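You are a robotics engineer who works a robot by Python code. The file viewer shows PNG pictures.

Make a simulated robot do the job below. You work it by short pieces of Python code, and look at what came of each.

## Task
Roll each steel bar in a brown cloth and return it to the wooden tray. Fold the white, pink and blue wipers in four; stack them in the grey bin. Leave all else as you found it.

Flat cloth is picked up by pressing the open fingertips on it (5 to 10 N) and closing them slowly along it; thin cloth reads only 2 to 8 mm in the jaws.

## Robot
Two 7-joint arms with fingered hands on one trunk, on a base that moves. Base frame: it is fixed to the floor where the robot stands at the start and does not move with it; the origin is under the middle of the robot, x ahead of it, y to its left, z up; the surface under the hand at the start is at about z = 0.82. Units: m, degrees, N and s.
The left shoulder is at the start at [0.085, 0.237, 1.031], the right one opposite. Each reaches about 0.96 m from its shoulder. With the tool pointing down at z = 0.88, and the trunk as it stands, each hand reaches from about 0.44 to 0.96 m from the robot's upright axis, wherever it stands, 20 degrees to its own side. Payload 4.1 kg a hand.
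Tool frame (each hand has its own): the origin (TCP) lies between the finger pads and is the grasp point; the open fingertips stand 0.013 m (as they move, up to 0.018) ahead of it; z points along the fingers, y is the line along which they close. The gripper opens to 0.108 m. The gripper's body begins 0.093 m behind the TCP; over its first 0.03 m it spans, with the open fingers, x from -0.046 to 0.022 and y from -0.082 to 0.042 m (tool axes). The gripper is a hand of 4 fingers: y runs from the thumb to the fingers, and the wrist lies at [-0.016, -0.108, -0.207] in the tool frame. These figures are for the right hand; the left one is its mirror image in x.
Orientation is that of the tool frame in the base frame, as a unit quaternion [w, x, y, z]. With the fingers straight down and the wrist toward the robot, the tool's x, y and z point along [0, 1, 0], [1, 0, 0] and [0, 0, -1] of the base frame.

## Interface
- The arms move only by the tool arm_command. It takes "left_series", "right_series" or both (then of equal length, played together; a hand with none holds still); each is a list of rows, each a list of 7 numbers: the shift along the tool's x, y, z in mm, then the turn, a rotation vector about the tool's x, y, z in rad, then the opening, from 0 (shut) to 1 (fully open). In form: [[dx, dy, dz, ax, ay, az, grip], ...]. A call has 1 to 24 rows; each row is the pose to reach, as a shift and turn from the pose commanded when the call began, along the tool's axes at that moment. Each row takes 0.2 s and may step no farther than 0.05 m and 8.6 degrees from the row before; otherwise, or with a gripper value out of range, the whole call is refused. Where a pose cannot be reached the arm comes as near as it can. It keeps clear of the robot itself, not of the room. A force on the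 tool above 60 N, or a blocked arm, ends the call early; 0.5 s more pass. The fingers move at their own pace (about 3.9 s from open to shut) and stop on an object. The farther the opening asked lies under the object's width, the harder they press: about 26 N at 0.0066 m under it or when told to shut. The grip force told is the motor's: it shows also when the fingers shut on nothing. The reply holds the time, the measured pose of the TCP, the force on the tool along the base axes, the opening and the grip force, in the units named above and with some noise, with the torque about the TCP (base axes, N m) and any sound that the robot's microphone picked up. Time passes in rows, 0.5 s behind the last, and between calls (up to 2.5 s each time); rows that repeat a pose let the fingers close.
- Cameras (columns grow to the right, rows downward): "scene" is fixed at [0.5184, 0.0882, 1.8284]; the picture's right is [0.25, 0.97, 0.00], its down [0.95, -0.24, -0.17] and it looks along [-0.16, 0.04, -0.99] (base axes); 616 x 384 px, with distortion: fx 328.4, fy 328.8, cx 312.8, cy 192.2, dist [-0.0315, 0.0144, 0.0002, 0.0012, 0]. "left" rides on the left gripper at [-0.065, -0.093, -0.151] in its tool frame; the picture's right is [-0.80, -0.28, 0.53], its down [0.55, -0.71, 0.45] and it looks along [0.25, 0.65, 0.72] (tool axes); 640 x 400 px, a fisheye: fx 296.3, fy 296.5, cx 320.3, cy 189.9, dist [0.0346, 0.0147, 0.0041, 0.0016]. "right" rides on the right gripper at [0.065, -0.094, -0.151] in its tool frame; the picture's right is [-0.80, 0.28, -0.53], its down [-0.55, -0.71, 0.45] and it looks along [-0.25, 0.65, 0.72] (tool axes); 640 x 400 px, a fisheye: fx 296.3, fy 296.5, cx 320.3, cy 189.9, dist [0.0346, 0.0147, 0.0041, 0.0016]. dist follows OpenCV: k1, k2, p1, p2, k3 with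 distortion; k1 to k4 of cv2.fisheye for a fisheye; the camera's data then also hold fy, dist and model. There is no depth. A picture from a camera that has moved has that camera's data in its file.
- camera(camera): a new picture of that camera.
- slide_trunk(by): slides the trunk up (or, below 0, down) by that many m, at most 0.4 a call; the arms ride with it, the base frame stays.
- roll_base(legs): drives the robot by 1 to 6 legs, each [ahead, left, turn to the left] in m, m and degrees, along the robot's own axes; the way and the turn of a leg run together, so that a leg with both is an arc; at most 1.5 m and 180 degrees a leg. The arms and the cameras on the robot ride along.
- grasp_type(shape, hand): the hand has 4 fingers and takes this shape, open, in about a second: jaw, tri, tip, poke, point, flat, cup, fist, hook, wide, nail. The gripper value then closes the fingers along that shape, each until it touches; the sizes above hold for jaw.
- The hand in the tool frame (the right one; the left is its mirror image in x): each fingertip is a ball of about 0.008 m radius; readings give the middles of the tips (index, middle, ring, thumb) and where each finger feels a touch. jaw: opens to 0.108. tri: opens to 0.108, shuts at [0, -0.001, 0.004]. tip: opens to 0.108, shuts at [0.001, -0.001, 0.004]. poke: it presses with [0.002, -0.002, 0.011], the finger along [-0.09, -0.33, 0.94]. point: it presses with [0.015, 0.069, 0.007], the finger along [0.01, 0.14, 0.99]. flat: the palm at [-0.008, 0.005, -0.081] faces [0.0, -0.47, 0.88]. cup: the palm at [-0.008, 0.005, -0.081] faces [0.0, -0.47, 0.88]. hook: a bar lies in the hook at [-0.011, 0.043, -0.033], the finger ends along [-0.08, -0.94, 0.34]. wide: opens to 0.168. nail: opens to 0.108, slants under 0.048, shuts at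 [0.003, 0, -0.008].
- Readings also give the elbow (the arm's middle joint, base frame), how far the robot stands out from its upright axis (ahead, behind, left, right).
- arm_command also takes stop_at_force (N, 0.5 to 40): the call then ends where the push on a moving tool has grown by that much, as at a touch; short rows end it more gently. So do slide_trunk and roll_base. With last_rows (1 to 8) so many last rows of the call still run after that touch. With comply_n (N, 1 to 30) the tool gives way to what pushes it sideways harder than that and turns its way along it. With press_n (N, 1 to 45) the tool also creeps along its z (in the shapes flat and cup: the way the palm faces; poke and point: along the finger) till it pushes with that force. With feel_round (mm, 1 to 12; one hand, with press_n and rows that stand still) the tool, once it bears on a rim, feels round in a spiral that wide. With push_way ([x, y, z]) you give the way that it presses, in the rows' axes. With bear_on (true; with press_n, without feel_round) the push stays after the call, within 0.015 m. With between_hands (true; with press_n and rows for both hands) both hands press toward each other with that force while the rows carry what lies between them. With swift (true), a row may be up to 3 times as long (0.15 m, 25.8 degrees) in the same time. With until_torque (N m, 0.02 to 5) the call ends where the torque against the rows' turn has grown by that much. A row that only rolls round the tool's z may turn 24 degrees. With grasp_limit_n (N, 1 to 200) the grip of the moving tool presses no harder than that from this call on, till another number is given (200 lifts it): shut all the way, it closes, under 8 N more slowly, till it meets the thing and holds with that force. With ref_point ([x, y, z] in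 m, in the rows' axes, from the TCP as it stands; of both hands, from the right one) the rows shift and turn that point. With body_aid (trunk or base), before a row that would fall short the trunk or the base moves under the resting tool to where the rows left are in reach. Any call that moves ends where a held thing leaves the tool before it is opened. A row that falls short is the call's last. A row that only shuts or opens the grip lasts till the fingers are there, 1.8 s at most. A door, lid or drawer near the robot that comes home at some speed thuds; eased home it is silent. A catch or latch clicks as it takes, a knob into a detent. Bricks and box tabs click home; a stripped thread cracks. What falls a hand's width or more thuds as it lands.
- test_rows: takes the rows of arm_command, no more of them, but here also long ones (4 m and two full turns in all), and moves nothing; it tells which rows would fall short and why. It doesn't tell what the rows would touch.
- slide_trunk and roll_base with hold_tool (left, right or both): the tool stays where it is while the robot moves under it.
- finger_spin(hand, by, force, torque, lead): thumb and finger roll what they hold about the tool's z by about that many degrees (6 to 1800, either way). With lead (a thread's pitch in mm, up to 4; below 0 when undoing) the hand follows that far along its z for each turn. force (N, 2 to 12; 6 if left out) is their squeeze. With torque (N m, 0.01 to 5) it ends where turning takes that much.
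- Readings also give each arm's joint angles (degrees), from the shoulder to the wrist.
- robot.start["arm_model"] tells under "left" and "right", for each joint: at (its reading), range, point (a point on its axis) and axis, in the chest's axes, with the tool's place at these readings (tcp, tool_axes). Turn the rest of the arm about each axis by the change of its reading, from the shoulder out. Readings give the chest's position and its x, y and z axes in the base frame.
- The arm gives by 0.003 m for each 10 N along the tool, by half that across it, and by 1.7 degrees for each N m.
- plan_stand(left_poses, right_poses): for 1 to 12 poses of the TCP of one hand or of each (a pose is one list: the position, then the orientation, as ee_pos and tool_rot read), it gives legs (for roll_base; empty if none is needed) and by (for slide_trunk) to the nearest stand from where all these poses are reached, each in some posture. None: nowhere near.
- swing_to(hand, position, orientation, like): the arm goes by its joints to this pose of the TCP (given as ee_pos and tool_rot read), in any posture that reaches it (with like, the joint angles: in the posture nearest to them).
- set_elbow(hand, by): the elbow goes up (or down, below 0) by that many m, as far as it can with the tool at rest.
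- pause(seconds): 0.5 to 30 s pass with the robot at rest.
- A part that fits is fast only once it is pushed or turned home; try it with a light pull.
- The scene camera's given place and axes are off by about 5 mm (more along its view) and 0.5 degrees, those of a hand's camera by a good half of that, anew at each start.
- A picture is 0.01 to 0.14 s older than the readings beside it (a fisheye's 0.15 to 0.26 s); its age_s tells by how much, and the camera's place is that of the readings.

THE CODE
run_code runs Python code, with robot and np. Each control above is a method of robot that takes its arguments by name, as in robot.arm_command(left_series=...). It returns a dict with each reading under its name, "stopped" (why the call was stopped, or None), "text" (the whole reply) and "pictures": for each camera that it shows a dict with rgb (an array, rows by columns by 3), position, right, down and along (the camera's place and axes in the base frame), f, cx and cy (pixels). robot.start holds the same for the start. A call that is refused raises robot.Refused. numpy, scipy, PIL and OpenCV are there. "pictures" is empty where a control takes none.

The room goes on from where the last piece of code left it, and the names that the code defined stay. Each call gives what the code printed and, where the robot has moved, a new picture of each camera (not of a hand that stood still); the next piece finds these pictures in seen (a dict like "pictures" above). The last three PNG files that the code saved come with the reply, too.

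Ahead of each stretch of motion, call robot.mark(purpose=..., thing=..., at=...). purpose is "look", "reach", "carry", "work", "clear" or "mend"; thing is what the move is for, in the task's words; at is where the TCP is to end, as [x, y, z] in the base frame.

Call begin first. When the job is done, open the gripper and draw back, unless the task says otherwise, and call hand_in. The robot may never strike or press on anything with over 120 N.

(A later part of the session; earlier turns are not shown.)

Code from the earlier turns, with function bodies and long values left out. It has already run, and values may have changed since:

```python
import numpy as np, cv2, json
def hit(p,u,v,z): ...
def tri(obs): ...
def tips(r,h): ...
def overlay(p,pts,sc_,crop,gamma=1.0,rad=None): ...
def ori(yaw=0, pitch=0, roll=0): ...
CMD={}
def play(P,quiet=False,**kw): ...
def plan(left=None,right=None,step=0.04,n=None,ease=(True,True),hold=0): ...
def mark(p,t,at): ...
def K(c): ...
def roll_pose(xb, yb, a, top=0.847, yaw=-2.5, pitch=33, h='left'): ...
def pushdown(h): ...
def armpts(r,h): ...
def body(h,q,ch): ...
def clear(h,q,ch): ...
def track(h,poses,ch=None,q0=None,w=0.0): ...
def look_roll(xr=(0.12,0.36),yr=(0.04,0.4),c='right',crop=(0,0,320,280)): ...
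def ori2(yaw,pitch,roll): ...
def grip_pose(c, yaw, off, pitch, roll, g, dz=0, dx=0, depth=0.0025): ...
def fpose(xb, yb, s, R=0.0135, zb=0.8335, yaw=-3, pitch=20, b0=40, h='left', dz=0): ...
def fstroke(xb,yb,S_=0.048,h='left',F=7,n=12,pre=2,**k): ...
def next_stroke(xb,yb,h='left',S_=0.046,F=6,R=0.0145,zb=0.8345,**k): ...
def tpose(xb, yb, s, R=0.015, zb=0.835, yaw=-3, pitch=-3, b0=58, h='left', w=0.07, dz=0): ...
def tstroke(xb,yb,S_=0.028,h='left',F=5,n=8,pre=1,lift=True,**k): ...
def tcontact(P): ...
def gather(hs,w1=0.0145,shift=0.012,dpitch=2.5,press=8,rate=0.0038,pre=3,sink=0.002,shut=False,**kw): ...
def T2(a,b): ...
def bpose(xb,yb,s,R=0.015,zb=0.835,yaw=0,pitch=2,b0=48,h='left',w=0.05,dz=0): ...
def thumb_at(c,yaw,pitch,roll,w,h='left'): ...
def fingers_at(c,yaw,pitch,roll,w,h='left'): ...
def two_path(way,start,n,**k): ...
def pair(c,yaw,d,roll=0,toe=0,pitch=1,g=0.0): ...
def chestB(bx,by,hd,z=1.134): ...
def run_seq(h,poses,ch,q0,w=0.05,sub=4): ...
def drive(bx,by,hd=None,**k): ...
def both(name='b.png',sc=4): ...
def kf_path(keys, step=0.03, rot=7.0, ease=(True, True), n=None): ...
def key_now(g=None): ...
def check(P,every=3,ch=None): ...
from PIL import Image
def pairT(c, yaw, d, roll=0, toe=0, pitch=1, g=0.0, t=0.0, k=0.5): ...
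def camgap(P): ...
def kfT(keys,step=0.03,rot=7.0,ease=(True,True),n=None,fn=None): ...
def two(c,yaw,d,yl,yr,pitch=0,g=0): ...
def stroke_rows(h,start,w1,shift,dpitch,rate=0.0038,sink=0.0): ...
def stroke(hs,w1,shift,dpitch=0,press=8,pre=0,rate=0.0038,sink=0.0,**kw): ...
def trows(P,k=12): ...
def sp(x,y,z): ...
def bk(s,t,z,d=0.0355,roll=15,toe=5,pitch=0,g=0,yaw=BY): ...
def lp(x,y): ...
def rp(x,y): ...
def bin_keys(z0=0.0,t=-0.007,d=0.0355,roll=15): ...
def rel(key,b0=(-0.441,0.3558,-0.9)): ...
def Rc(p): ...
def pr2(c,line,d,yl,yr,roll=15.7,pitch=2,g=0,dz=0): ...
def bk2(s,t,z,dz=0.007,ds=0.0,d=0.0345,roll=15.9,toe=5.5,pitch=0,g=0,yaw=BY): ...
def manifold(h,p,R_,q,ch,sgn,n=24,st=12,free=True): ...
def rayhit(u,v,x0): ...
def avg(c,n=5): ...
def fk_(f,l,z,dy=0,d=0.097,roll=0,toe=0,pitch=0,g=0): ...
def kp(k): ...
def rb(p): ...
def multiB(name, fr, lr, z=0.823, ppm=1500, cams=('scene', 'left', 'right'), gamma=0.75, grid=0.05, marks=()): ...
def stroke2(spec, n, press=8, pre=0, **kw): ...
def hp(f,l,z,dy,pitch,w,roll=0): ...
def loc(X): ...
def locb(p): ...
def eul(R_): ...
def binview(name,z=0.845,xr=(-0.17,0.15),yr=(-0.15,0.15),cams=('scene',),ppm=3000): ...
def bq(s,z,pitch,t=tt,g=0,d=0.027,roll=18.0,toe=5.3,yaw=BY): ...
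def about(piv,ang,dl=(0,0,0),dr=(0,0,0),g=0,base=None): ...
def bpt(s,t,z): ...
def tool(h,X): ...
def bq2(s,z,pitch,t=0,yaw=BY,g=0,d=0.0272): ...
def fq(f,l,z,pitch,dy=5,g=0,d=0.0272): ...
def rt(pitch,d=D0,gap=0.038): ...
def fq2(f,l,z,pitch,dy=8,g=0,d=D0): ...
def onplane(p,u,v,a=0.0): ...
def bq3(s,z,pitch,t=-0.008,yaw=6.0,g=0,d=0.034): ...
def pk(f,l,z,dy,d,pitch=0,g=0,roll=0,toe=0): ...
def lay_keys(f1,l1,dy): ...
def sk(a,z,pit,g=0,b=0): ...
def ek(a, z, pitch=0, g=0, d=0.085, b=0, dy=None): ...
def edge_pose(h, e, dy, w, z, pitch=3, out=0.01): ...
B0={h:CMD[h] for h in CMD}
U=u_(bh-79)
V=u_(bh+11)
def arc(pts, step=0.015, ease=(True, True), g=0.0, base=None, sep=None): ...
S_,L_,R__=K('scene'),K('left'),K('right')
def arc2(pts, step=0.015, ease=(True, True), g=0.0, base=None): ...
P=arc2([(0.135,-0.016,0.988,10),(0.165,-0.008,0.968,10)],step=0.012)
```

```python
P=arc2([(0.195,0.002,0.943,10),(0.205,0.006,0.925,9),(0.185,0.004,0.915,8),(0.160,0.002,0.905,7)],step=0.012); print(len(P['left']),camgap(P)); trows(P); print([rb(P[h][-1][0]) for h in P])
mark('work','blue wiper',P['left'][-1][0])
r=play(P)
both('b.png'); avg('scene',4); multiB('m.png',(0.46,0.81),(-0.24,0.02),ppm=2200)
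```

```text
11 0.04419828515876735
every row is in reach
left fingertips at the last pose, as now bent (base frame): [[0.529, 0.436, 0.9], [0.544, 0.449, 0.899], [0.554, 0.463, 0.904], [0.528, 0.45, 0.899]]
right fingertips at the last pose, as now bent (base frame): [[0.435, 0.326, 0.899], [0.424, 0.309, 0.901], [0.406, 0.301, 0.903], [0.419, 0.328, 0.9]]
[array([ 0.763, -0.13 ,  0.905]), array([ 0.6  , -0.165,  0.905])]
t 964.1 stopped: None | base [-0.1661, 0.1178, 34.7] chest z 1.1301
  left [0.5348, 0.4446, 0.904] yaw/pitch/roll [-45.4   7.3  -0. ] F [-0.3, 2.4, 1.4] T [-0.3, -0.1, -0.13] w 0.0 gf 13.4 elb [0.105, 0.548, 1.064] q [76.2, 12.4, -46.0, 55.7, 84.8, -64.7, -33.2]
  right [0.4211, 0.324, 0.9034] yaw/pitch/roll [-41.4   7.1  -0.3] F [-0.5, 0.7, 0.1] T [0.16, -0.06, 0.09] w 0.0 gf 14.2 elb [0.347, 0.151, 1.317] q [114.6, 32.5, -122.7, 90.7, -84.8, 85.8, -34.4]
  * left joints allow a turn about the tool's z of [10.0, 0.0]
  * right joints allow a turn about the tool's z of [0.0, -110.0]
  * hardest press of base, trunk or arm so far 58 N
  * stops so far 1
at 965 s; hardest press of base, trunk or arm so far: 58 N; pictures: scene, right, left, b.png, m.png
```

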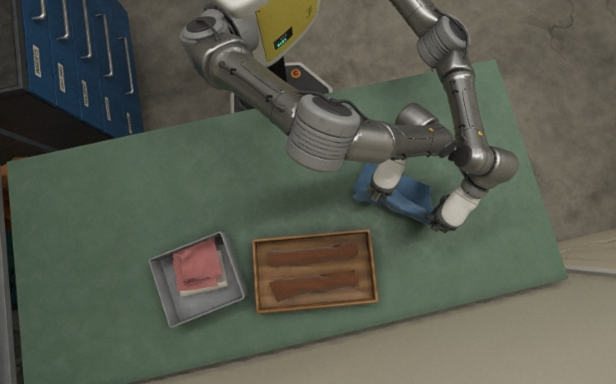

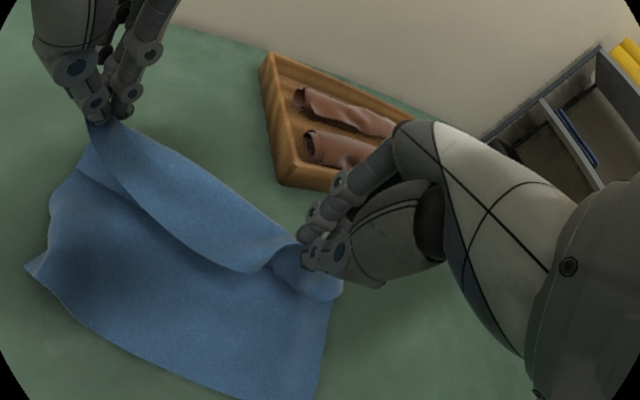

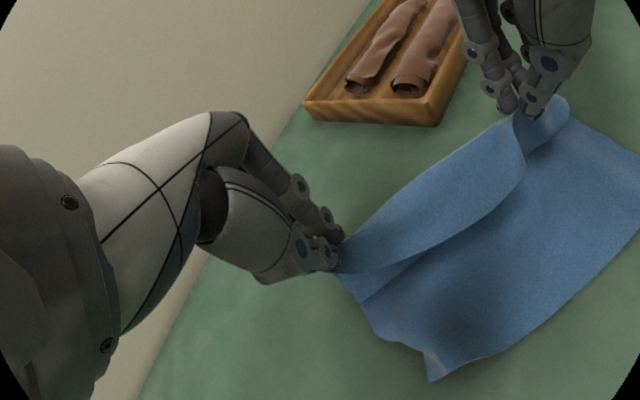

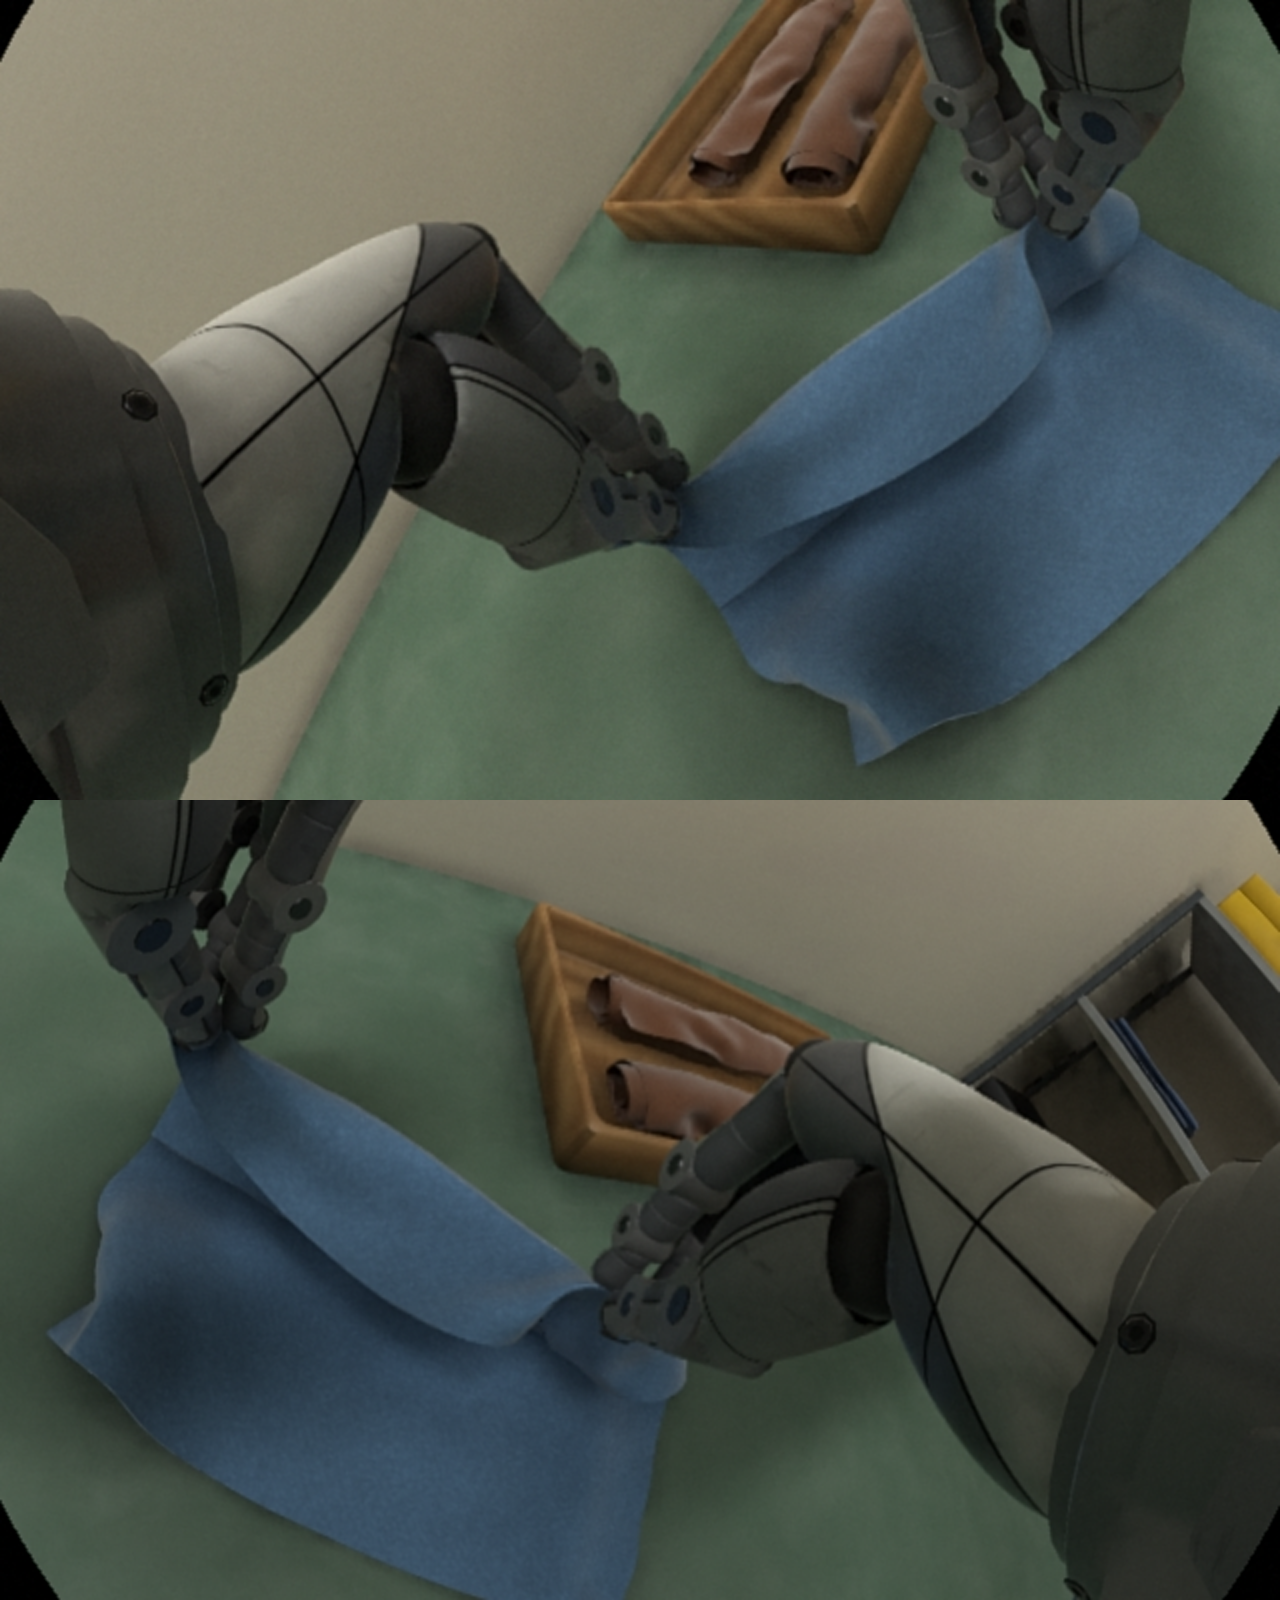

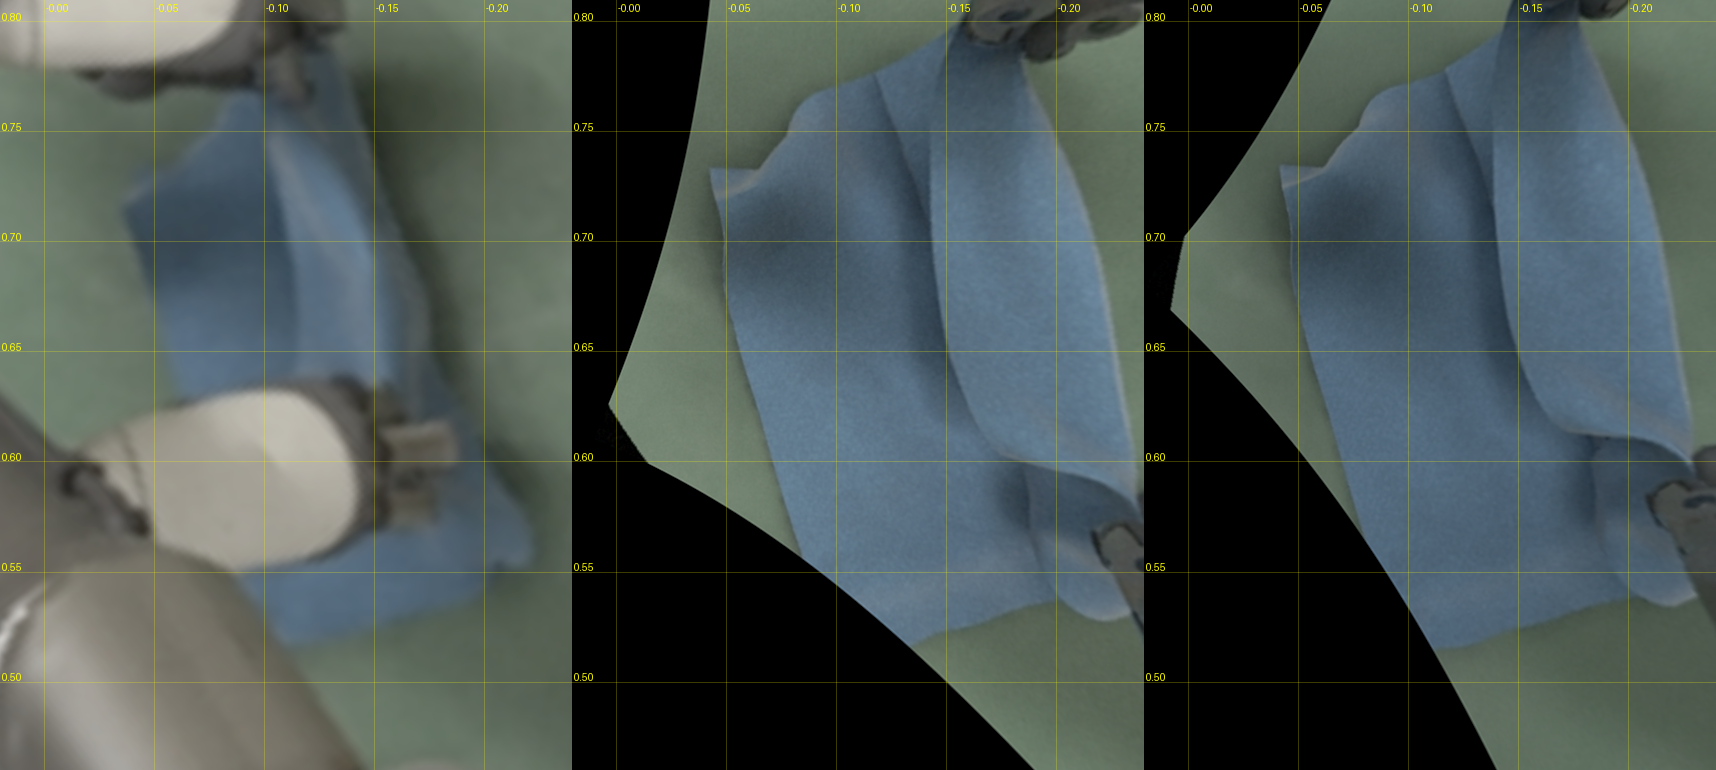

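```python
E0=np.array([0.733,-0.042]); ea=13.7
e_=np.array([np.cos(np.radians(ea)),np.sin(np.radians(ea))]); n_=np.array([e_[1],-e_[0]])
def en(p): v=rb(p)[:2]-E0; return np.round([v@e_,v@n_,p[2]],3)
def ep(h,e,n,z,pitch,g=0,roll=0,dy=None):
    c=E0+e_*e+n_*n; dy={'left':-80,'right':-76}[h] if dy is None else dy
    return hp(c[0],c[1],z,dy,pitch,g*0.108,roll)
print([en(CMD[h][0]) for h in CMD])
for pit,ro in [(-20,0),(-30,0),(-30,-10)]:
    P=plan(left=[ep('left',0.004,0.078,0.895,pit*0.6),ep('left',0.002,0.066,0.88,pit),ep('left',0.0,0.056,0.84,pit)],right=[ep('right',-0.163,0.08,0.897,pit*0.6,roll=ro/2),ep('right',-0.165,0.068,0.882,pit,roll=ro),ep('right',-0.167,0.06,0.84,pit,roll=ro)],step=0.03)
    print(pit,ro,len(P['left']),camgap(P)); trows(P); check(P)
```

```text
[array([0.008, 0.093, 0.905]), array([-0.158,  0.088,  0.905])]
-20 0 9 0.04004322175291151
every row is in reach
left fingertips at the last pose, as now bent (base frame): [[0.495, 0.456, 0.834], [0.51, 0.469, 0.833], [0.521, 0.482, 0.839], [0.494, 0.469, 0.838]]
right fingertips at the last pose, as now bent (base frame): [[0.406, 0.339, 0.829], [0.395, 0.323, 0.83], [0.378, 0.315, 0.836], [0.392, 0.341, 0.836]]
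left err 0.0000 margin [(28, 3), (11, 3), (14, 3), (15, 3)] clear 0.172 [ 85.   2. -62.  35.  84. -76. -34.]
right err 0.0000 margin [(28, 2), (35, 5), (39, 5), (39, 5)] clear 0.172 [  96.   47. -104.   94.  -89.   76.  -39.]
-30 0 11 0.037937787603757996
left hand would fall short: row 6, 7, 8, 9, 10, 11 (row 6: the arm is stretched; short by 0.003 m and 4.0 degrees; no clear posture reaches the last pose from here; it does with the base 0.071 m ahead and -0.071 to the left and the trunk moved by -0.15; with body_aid the robot looks for a place from which the rows are in reach)
left fingertips at the last pose, as now bent (base frame): [[0.495, 0.456, 0.834], [0.509, 0.47, 0.833], [0.521, 0.482, 0.839], [0.494, 0.469, 0.84]]
right fingertips at the last pose, as now bent (base frame): [[0.405, 0.341, 0.828], [0.394, 0.324, 0.829], [0.378, 0.315, 0.836], [0.392, 0.341, 0.837]]
left err 0.0172 margin [(27, 3), (1, 3), (11, 3), (11, 3)] clear 0.174 [ 89.  -1. -73.  31.  90. -78. -33.]
right err 0.0000 margin [(28, 2), (35, 5), (41, 5), (44, 5)] clear 0.176 [  92.   52. -101.   94.  -85.   71.  -46.]
-30 -10 11 0.015164789677608922
left hand would fall short: row 6, 7, 8, 9, 10, 11 (row 6: the arm is stretched; short by 0.004 m and 4.0 degrees; no clear posture reaches the last pose from here; it does with the base 0.071 m ahead and -0.071 to the left and the trunk moved by -0.15; with body_aid the robot looks for a place from which the rows are in reach)
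left fingertips at the last pose, as now bent (base frame): [[0.495, 0.456, 0.834], [0.509, 0.47, 0.833], [0.521, 0.482, 0.839], [0.494, 0.469, 0.84]]
right fingertips at the last pose, as now bent (base frame): [[0.404, 0.339, 0.826], [0.393, 0.323, 0.831], [0.378, 0.315, 0.841], [0.392, 0.341, 0.837]]
left err 0.0172 margin [(27, 3), (1, 3), (11, 3), (11, 3)] clear 0.174 [ 89.  -1. -73.  31.  90. -78. -33.]
right err 0.0000 margin [(28, 5), (33, 5), (35, 5), (37, 5)] clear 0.162 [  92.   48. -102.   85.  -76.   78.  -54.]
at 965 s; hardest press of base, trunk or arm so far: 58 N; pictures: scene
```

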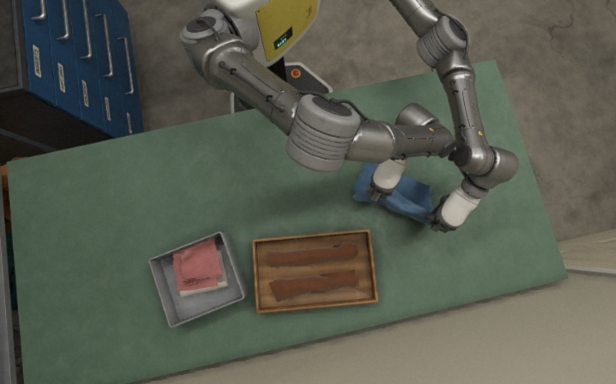

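```python
P=plan(left=[ep('left',0.006,0.084,0.901,-2),ep('left',0.003,0.072,0.892,-10)],right=[ep('right',-0.160,0.083,0.903,-12,roll=-4),ep('right',-0.163,0.072,0.897,-32,roll=-8)],step=0.03)
print(len(P['left']),camgap(P)); trows(P)
mark('work','blue wiper',P['left'][-1][0])
r=play(P)
both('b.png'); avg('scene',4); multiB('m.png',(0.46,0.81),(-0.24,0.02),ppm=2200)
```

```text
10 0.040817309638064396
every row is in reach
left fingertips at the last pose, as now bent (base frame): [[0.509, 0.447, 0.887], [0.524, 0.46, 0.885], [0.535, 0.474, 0.891], [0.508, 0.461, 0.888]]
right fingertips at the last pose, as now bent (base frame): [[0.415, 0.335, 0.883], [0.404, 0.318, 0.887], [0.389, 0.31, 0.897], [0.404, 0.336, 0.894]]
t 968.4 stopped: None | base [-0.1661, 0.1178, 34.7] chest z 1.13
  left [0.5173, 0.454, 0.891] yaw/pitch/roll [-45.4  -9.9   0.2] F [1.4, 2.1, 1.2] T [-0.45, 0.2, -0.12] w 0.0 gf 14.4 elb [0.13, 0.511, 1.096] q [82.8, 7.8, -52.7, 46.4, 81.6, -74.6, -31.1]
  right [0.4055, 0.3321, 0.8947] yaw/pitch/roll [-41.1 -32.1  -8.1] F [-0.3, -0.4, -2.4] T [0.18, -0.06, 0.09] w 0.0 gf 14.6 elb [0.409, 0.026, 1.264] q [101.3, 51.6, -110.2, 87.0, -67.7, 73.6, -58.9]
  * left joints allow a turn about the tool's z of [0.0, -30.0]
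  * right joints allow a turn about the tool's z of [20.0, -100.0]
  * hardest press of base, trunk or arm so far 58 N
  * stops so far 1
at 968 s; hardest press of base, trunk or arm so far: 58 N; pictures: scene, right, left, b.png, m.png
```

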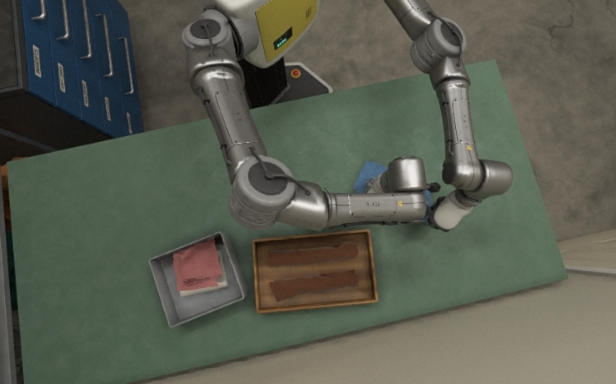

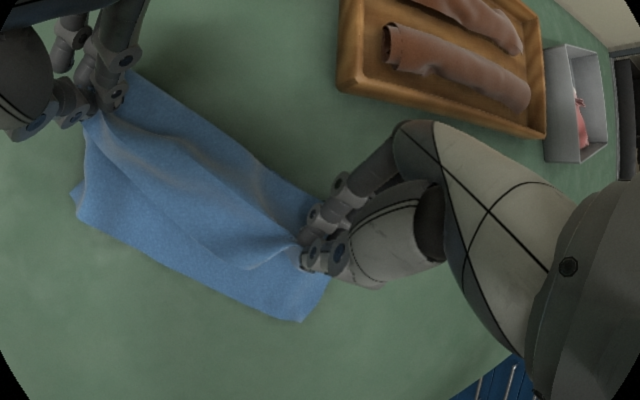

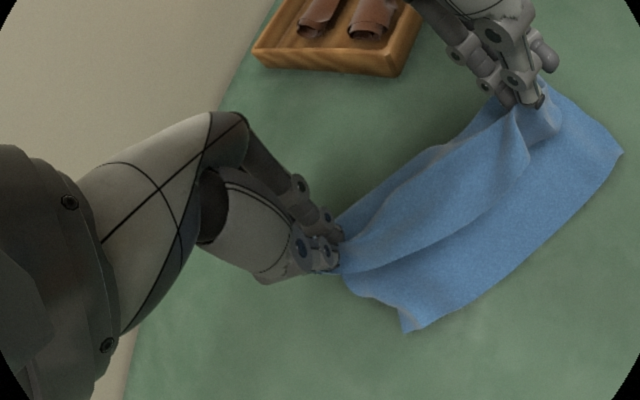

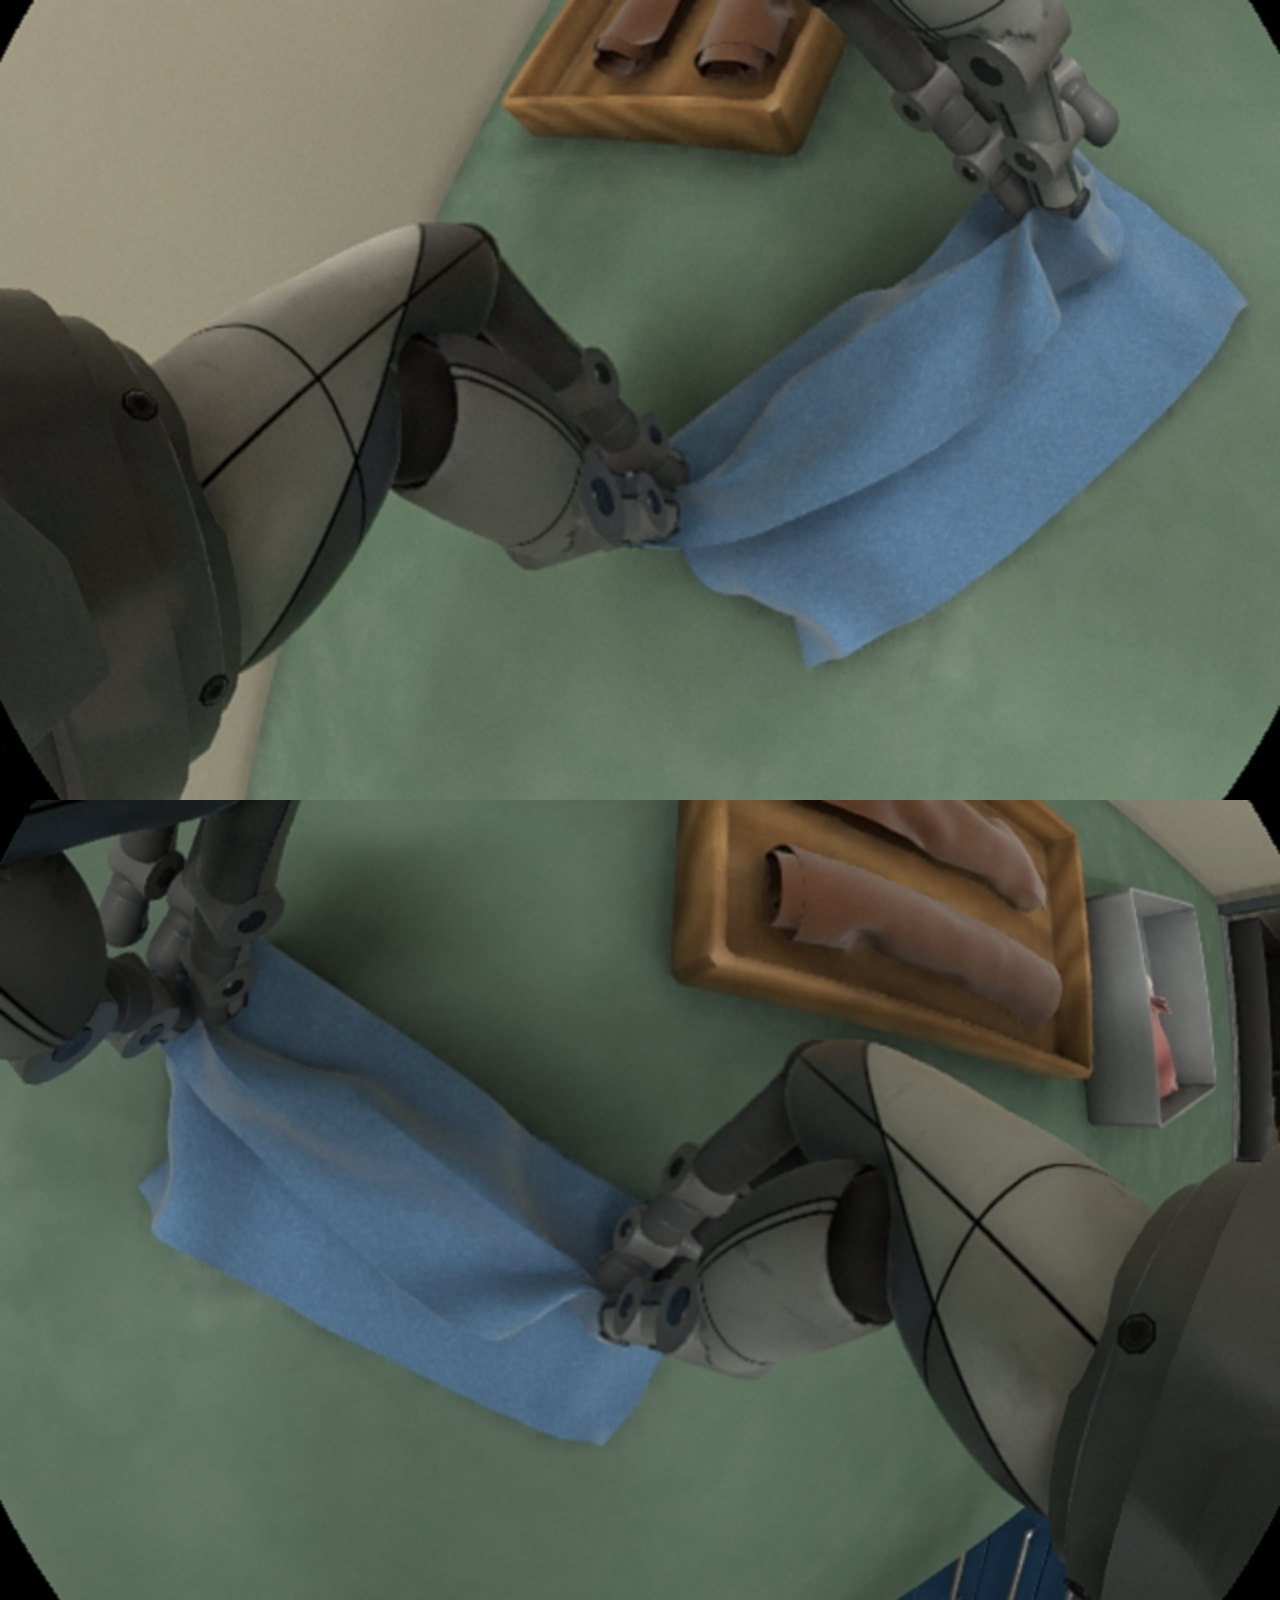

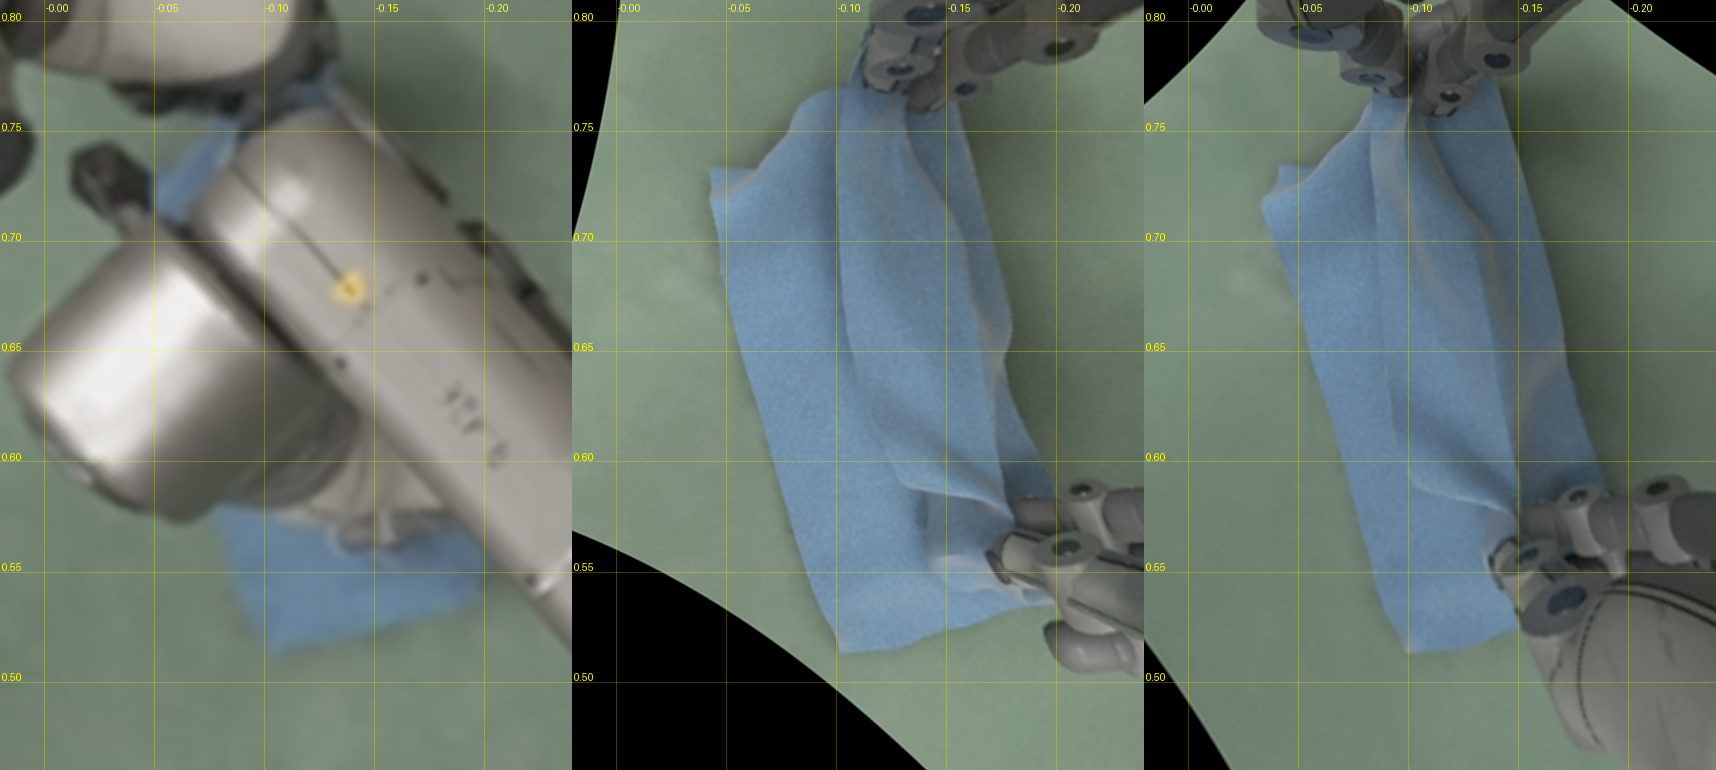

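```python
avg('left',6); avg('right',6)
L_,R__=K('left'),K('right')
Image.fromarray(np.hstack([overlay(L_,[],6,(470,60,630,210),0.9),overlay(R__,[],6,(200,200,360,350),0.9)])).save('z.png')
X,e=tri([(L_,528,162),(R__,248,269)]); print(en(X),e)
X,e=tri([(L_,623,152),(R__,302,322)]); print(en(X),e)
X,e=tri([(L_,404,333),(R__,70,194)]); print(en(X),e)
print([en(np.array(r[h+'_ee_pos'])) for h in ('left','right')]); print([en(t) for t in tips(r,'right')])
```

```text
[-0.132  0.038  0.885] [0.0001, 0.0001]
[-0.225  0.006  0.827] [0.0007, 0.0007]
[-0.001  0.001  0.827] [0.0004, 0.0004]
[array([0.003, 0.074, 0.891]), array([-0.162,  0.071,  0.895])]
[array([-0.156,  0.076,  0.884]), array([-0.173,  0.079,  0.887]), array([-0.19 ,  0.073,  0.897]), array([-0.161,  0.066,  0.894])]
at 968 s; hardest press of base, trunk or arm so far: 58 N; pictures: z.png
```

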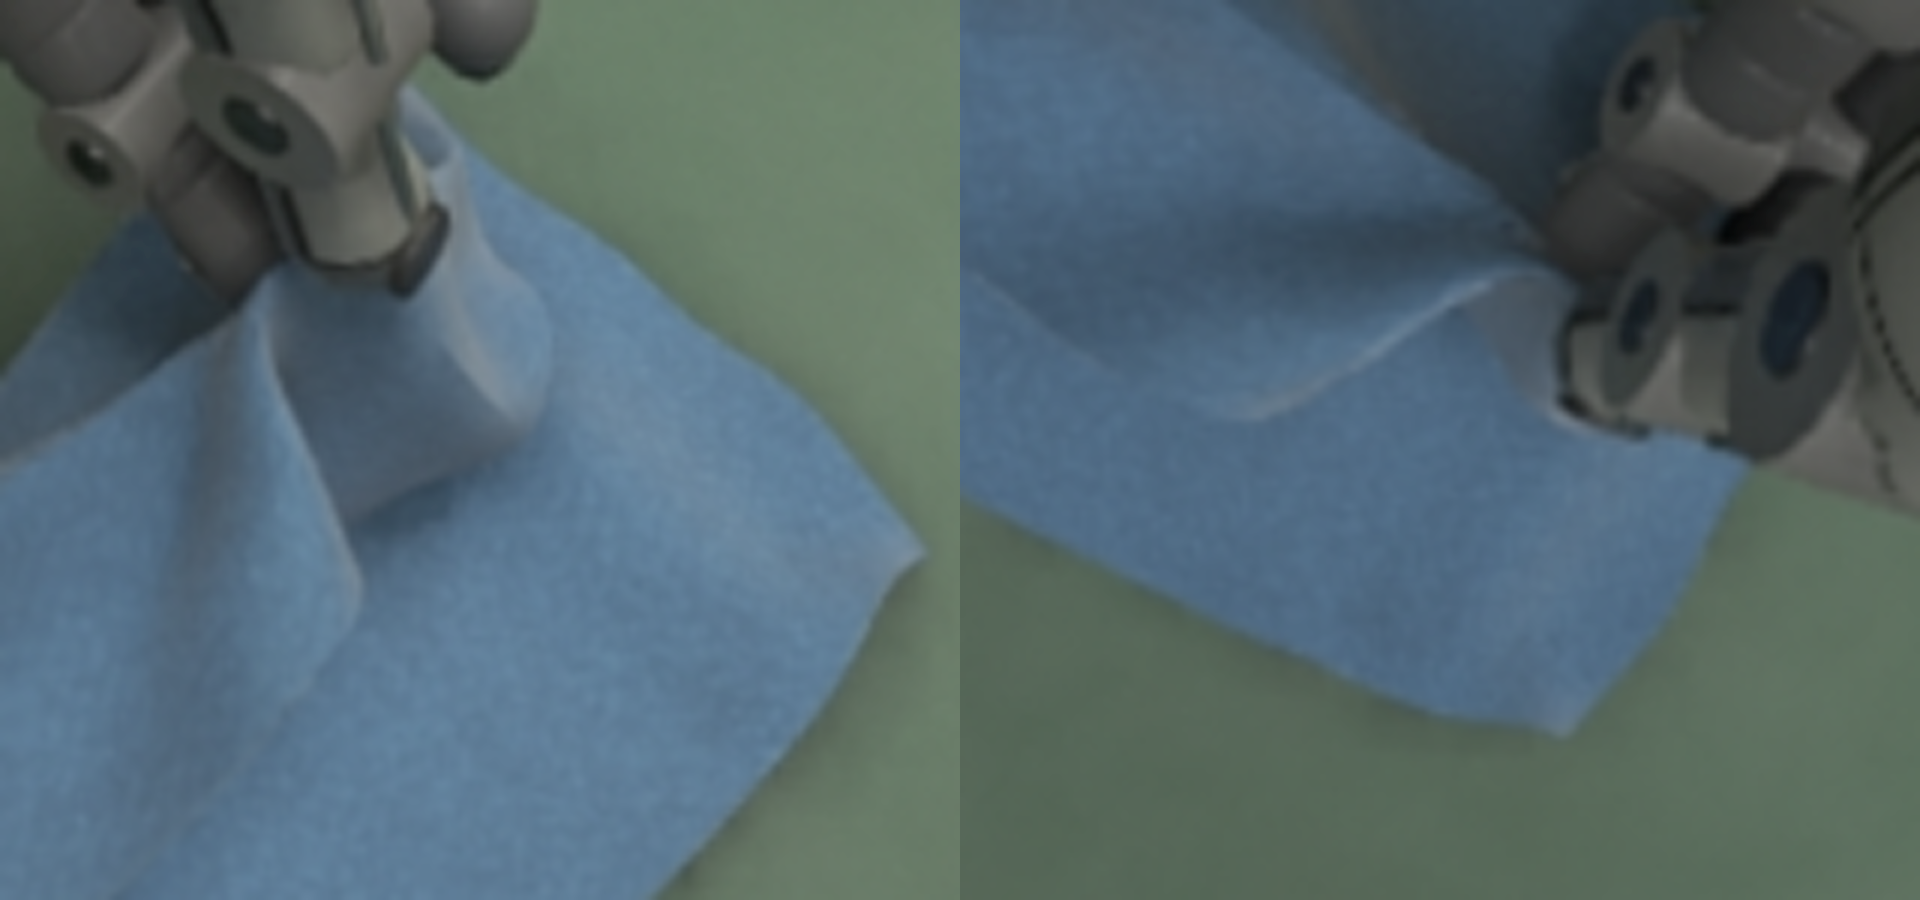

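```python
for a,b in [((558,132),(303,272)),((557,130),(301,270)),((530,146),(285,253)),((545,139),(292,262))]:
    X,e=tri([(L_,*a),(R__,*b)]); print(en(X),e)
for px in [(558,132),(562,115),(550,102),(545,85),(537,75),(528,147)]:
    print(px,[en(hit(L_,*px,z)).tolist() for z in (0.827,0.845,0.865,0.885)])
print(en(L_['position']),en(R__['position']))
```

```text
[-0.187  0.05   0.842] [0.0017, 0.0017]
[-0.184  0.051  0.845] [0.0004, 0.0004]
[-0.163  0.056  0.842] [0.0029, 0.0029]
[-0.174  0.052  0.842] [0.0012, 0.0012]
(558, 132) [[-0.194, 0.054, 0.827], [-0.184, 0.049, 0.845], [-0.172, 0.044, 0.865], [-0.16, 0.04, 0.885]]
(562, 115) [[-0.209, 0.061, 0.827], [-0.197, 0.057, 0.845], [-0.185, 0.052, 0.865], [-0.172, 0.046, 0.885]]
(550, 102) [[-0.211, 0.077, 0.827], [-0.199, 0.071, 0.845], [-0.185, 0.064, 0.865], [-0.173, 0.058, 0.885]]
(545, 85) [[-0.222, 0.092, 0.827], [-0.209, 0.085, 0.845], [-0.195, 0.076, 0.865], [-0.18, 0.068, 0.885]]
(537, 75) [[-0.225, 0.104, 0.827], [-0.212, 0.096, 0.845], [-0.197, 0.087, 0.865], [-0.183, 0.078, 0.885]]
(528, 147) [[-0.165, 0.061, 0.827], [-0.157, 0.055, 0.845], [-0.148, 0.05, 0.865], [-0.138, 0.044, 0.885]]
[-0.06  -0.     1.057] [-0.069  0.073  1.061]
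at 968 s; hardest press of base, trunk or arm so far: 58 N; pictures: none, as the robot has not moved
```

```python
P=plan(left=[ep('left',-0.014,0.064,0.887,-10),ep('left',-0.021,0.057,0.873,-10),ep('left',-0.012,0.056,0.857,-9)],right=[ep('right',-0.180,0.052,0.894,-32,roll=-8),ep('right',-0.188,0.041,0.878,-32,roll=-8),ep('right',-0.178,0.052,0.859,-27,roll=-6)],step=0.010)
print(len(P['left']),camgap(P)); trows(P)
mark('work','blue wiper',P['left'][-1][0])
r=play(P)
both('b.png'); multiB('m.png',(0.46,0.81),(-0.22,0.0),ppm=2600,cams=('left','right'))
```

```text
10 0.05423313612047411
every row is in reach
left fingertips at the last pose, as now bent (base frame): [[0.488, 0.446, 0.851], [0.503, 0.46, 0.85], [0.513, 0.473, 0.856], [0.486, 0.46, 0.853]]
right fingertips at the last pose, as now bent (base frame): [[0.39, 0.336, 0.848], [0.381, 0.321, 0.851], [0.364, 0.312, 0.858], [0.378, 0.339, 0.855]]
t 971.6 stopped: None | base [-0.1661, 0.1178, 34.7] chest z 1.1299
  left [0.4934, 0.4542, 0.8557] yaw/pitch/roll [-45.4  -9.    0.4] F [1.1, 2.0, -1.2] T [-0.55, 0.04, -0.05] w 0.0 gf 13.9 elb [0.105, 0.545, 1.057] q [75.9, 12.2, -53.6, 58.8, 78.2, -72.9, -25.9]
  right [0.3799, 0.3341, 0.8573] yaw/pitch/roll [-41.2 -27.2  -6.3] F [-0.5, -0.6, -1.2] T [-0.1, 0.09, 0.09] w 0.0 gf 14.6 elb [0.405, 0.054, 1.261] q [101.9, 47.4, -113.3, 91.7, -73.3, 69.5, -49.4]
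  * left joints allow a turn about the tool's z of [10.0, -10.0]
  * right joints allow a turn about the tool's z of [20.0, -90.0]
  * hardest press of base, trunk or arm so far 58 N
  * stops so far 1
at 972 s; hardest press of base, trunk or arm so far: 58 N; pictures: scene, right, left, b.png, m.png
```

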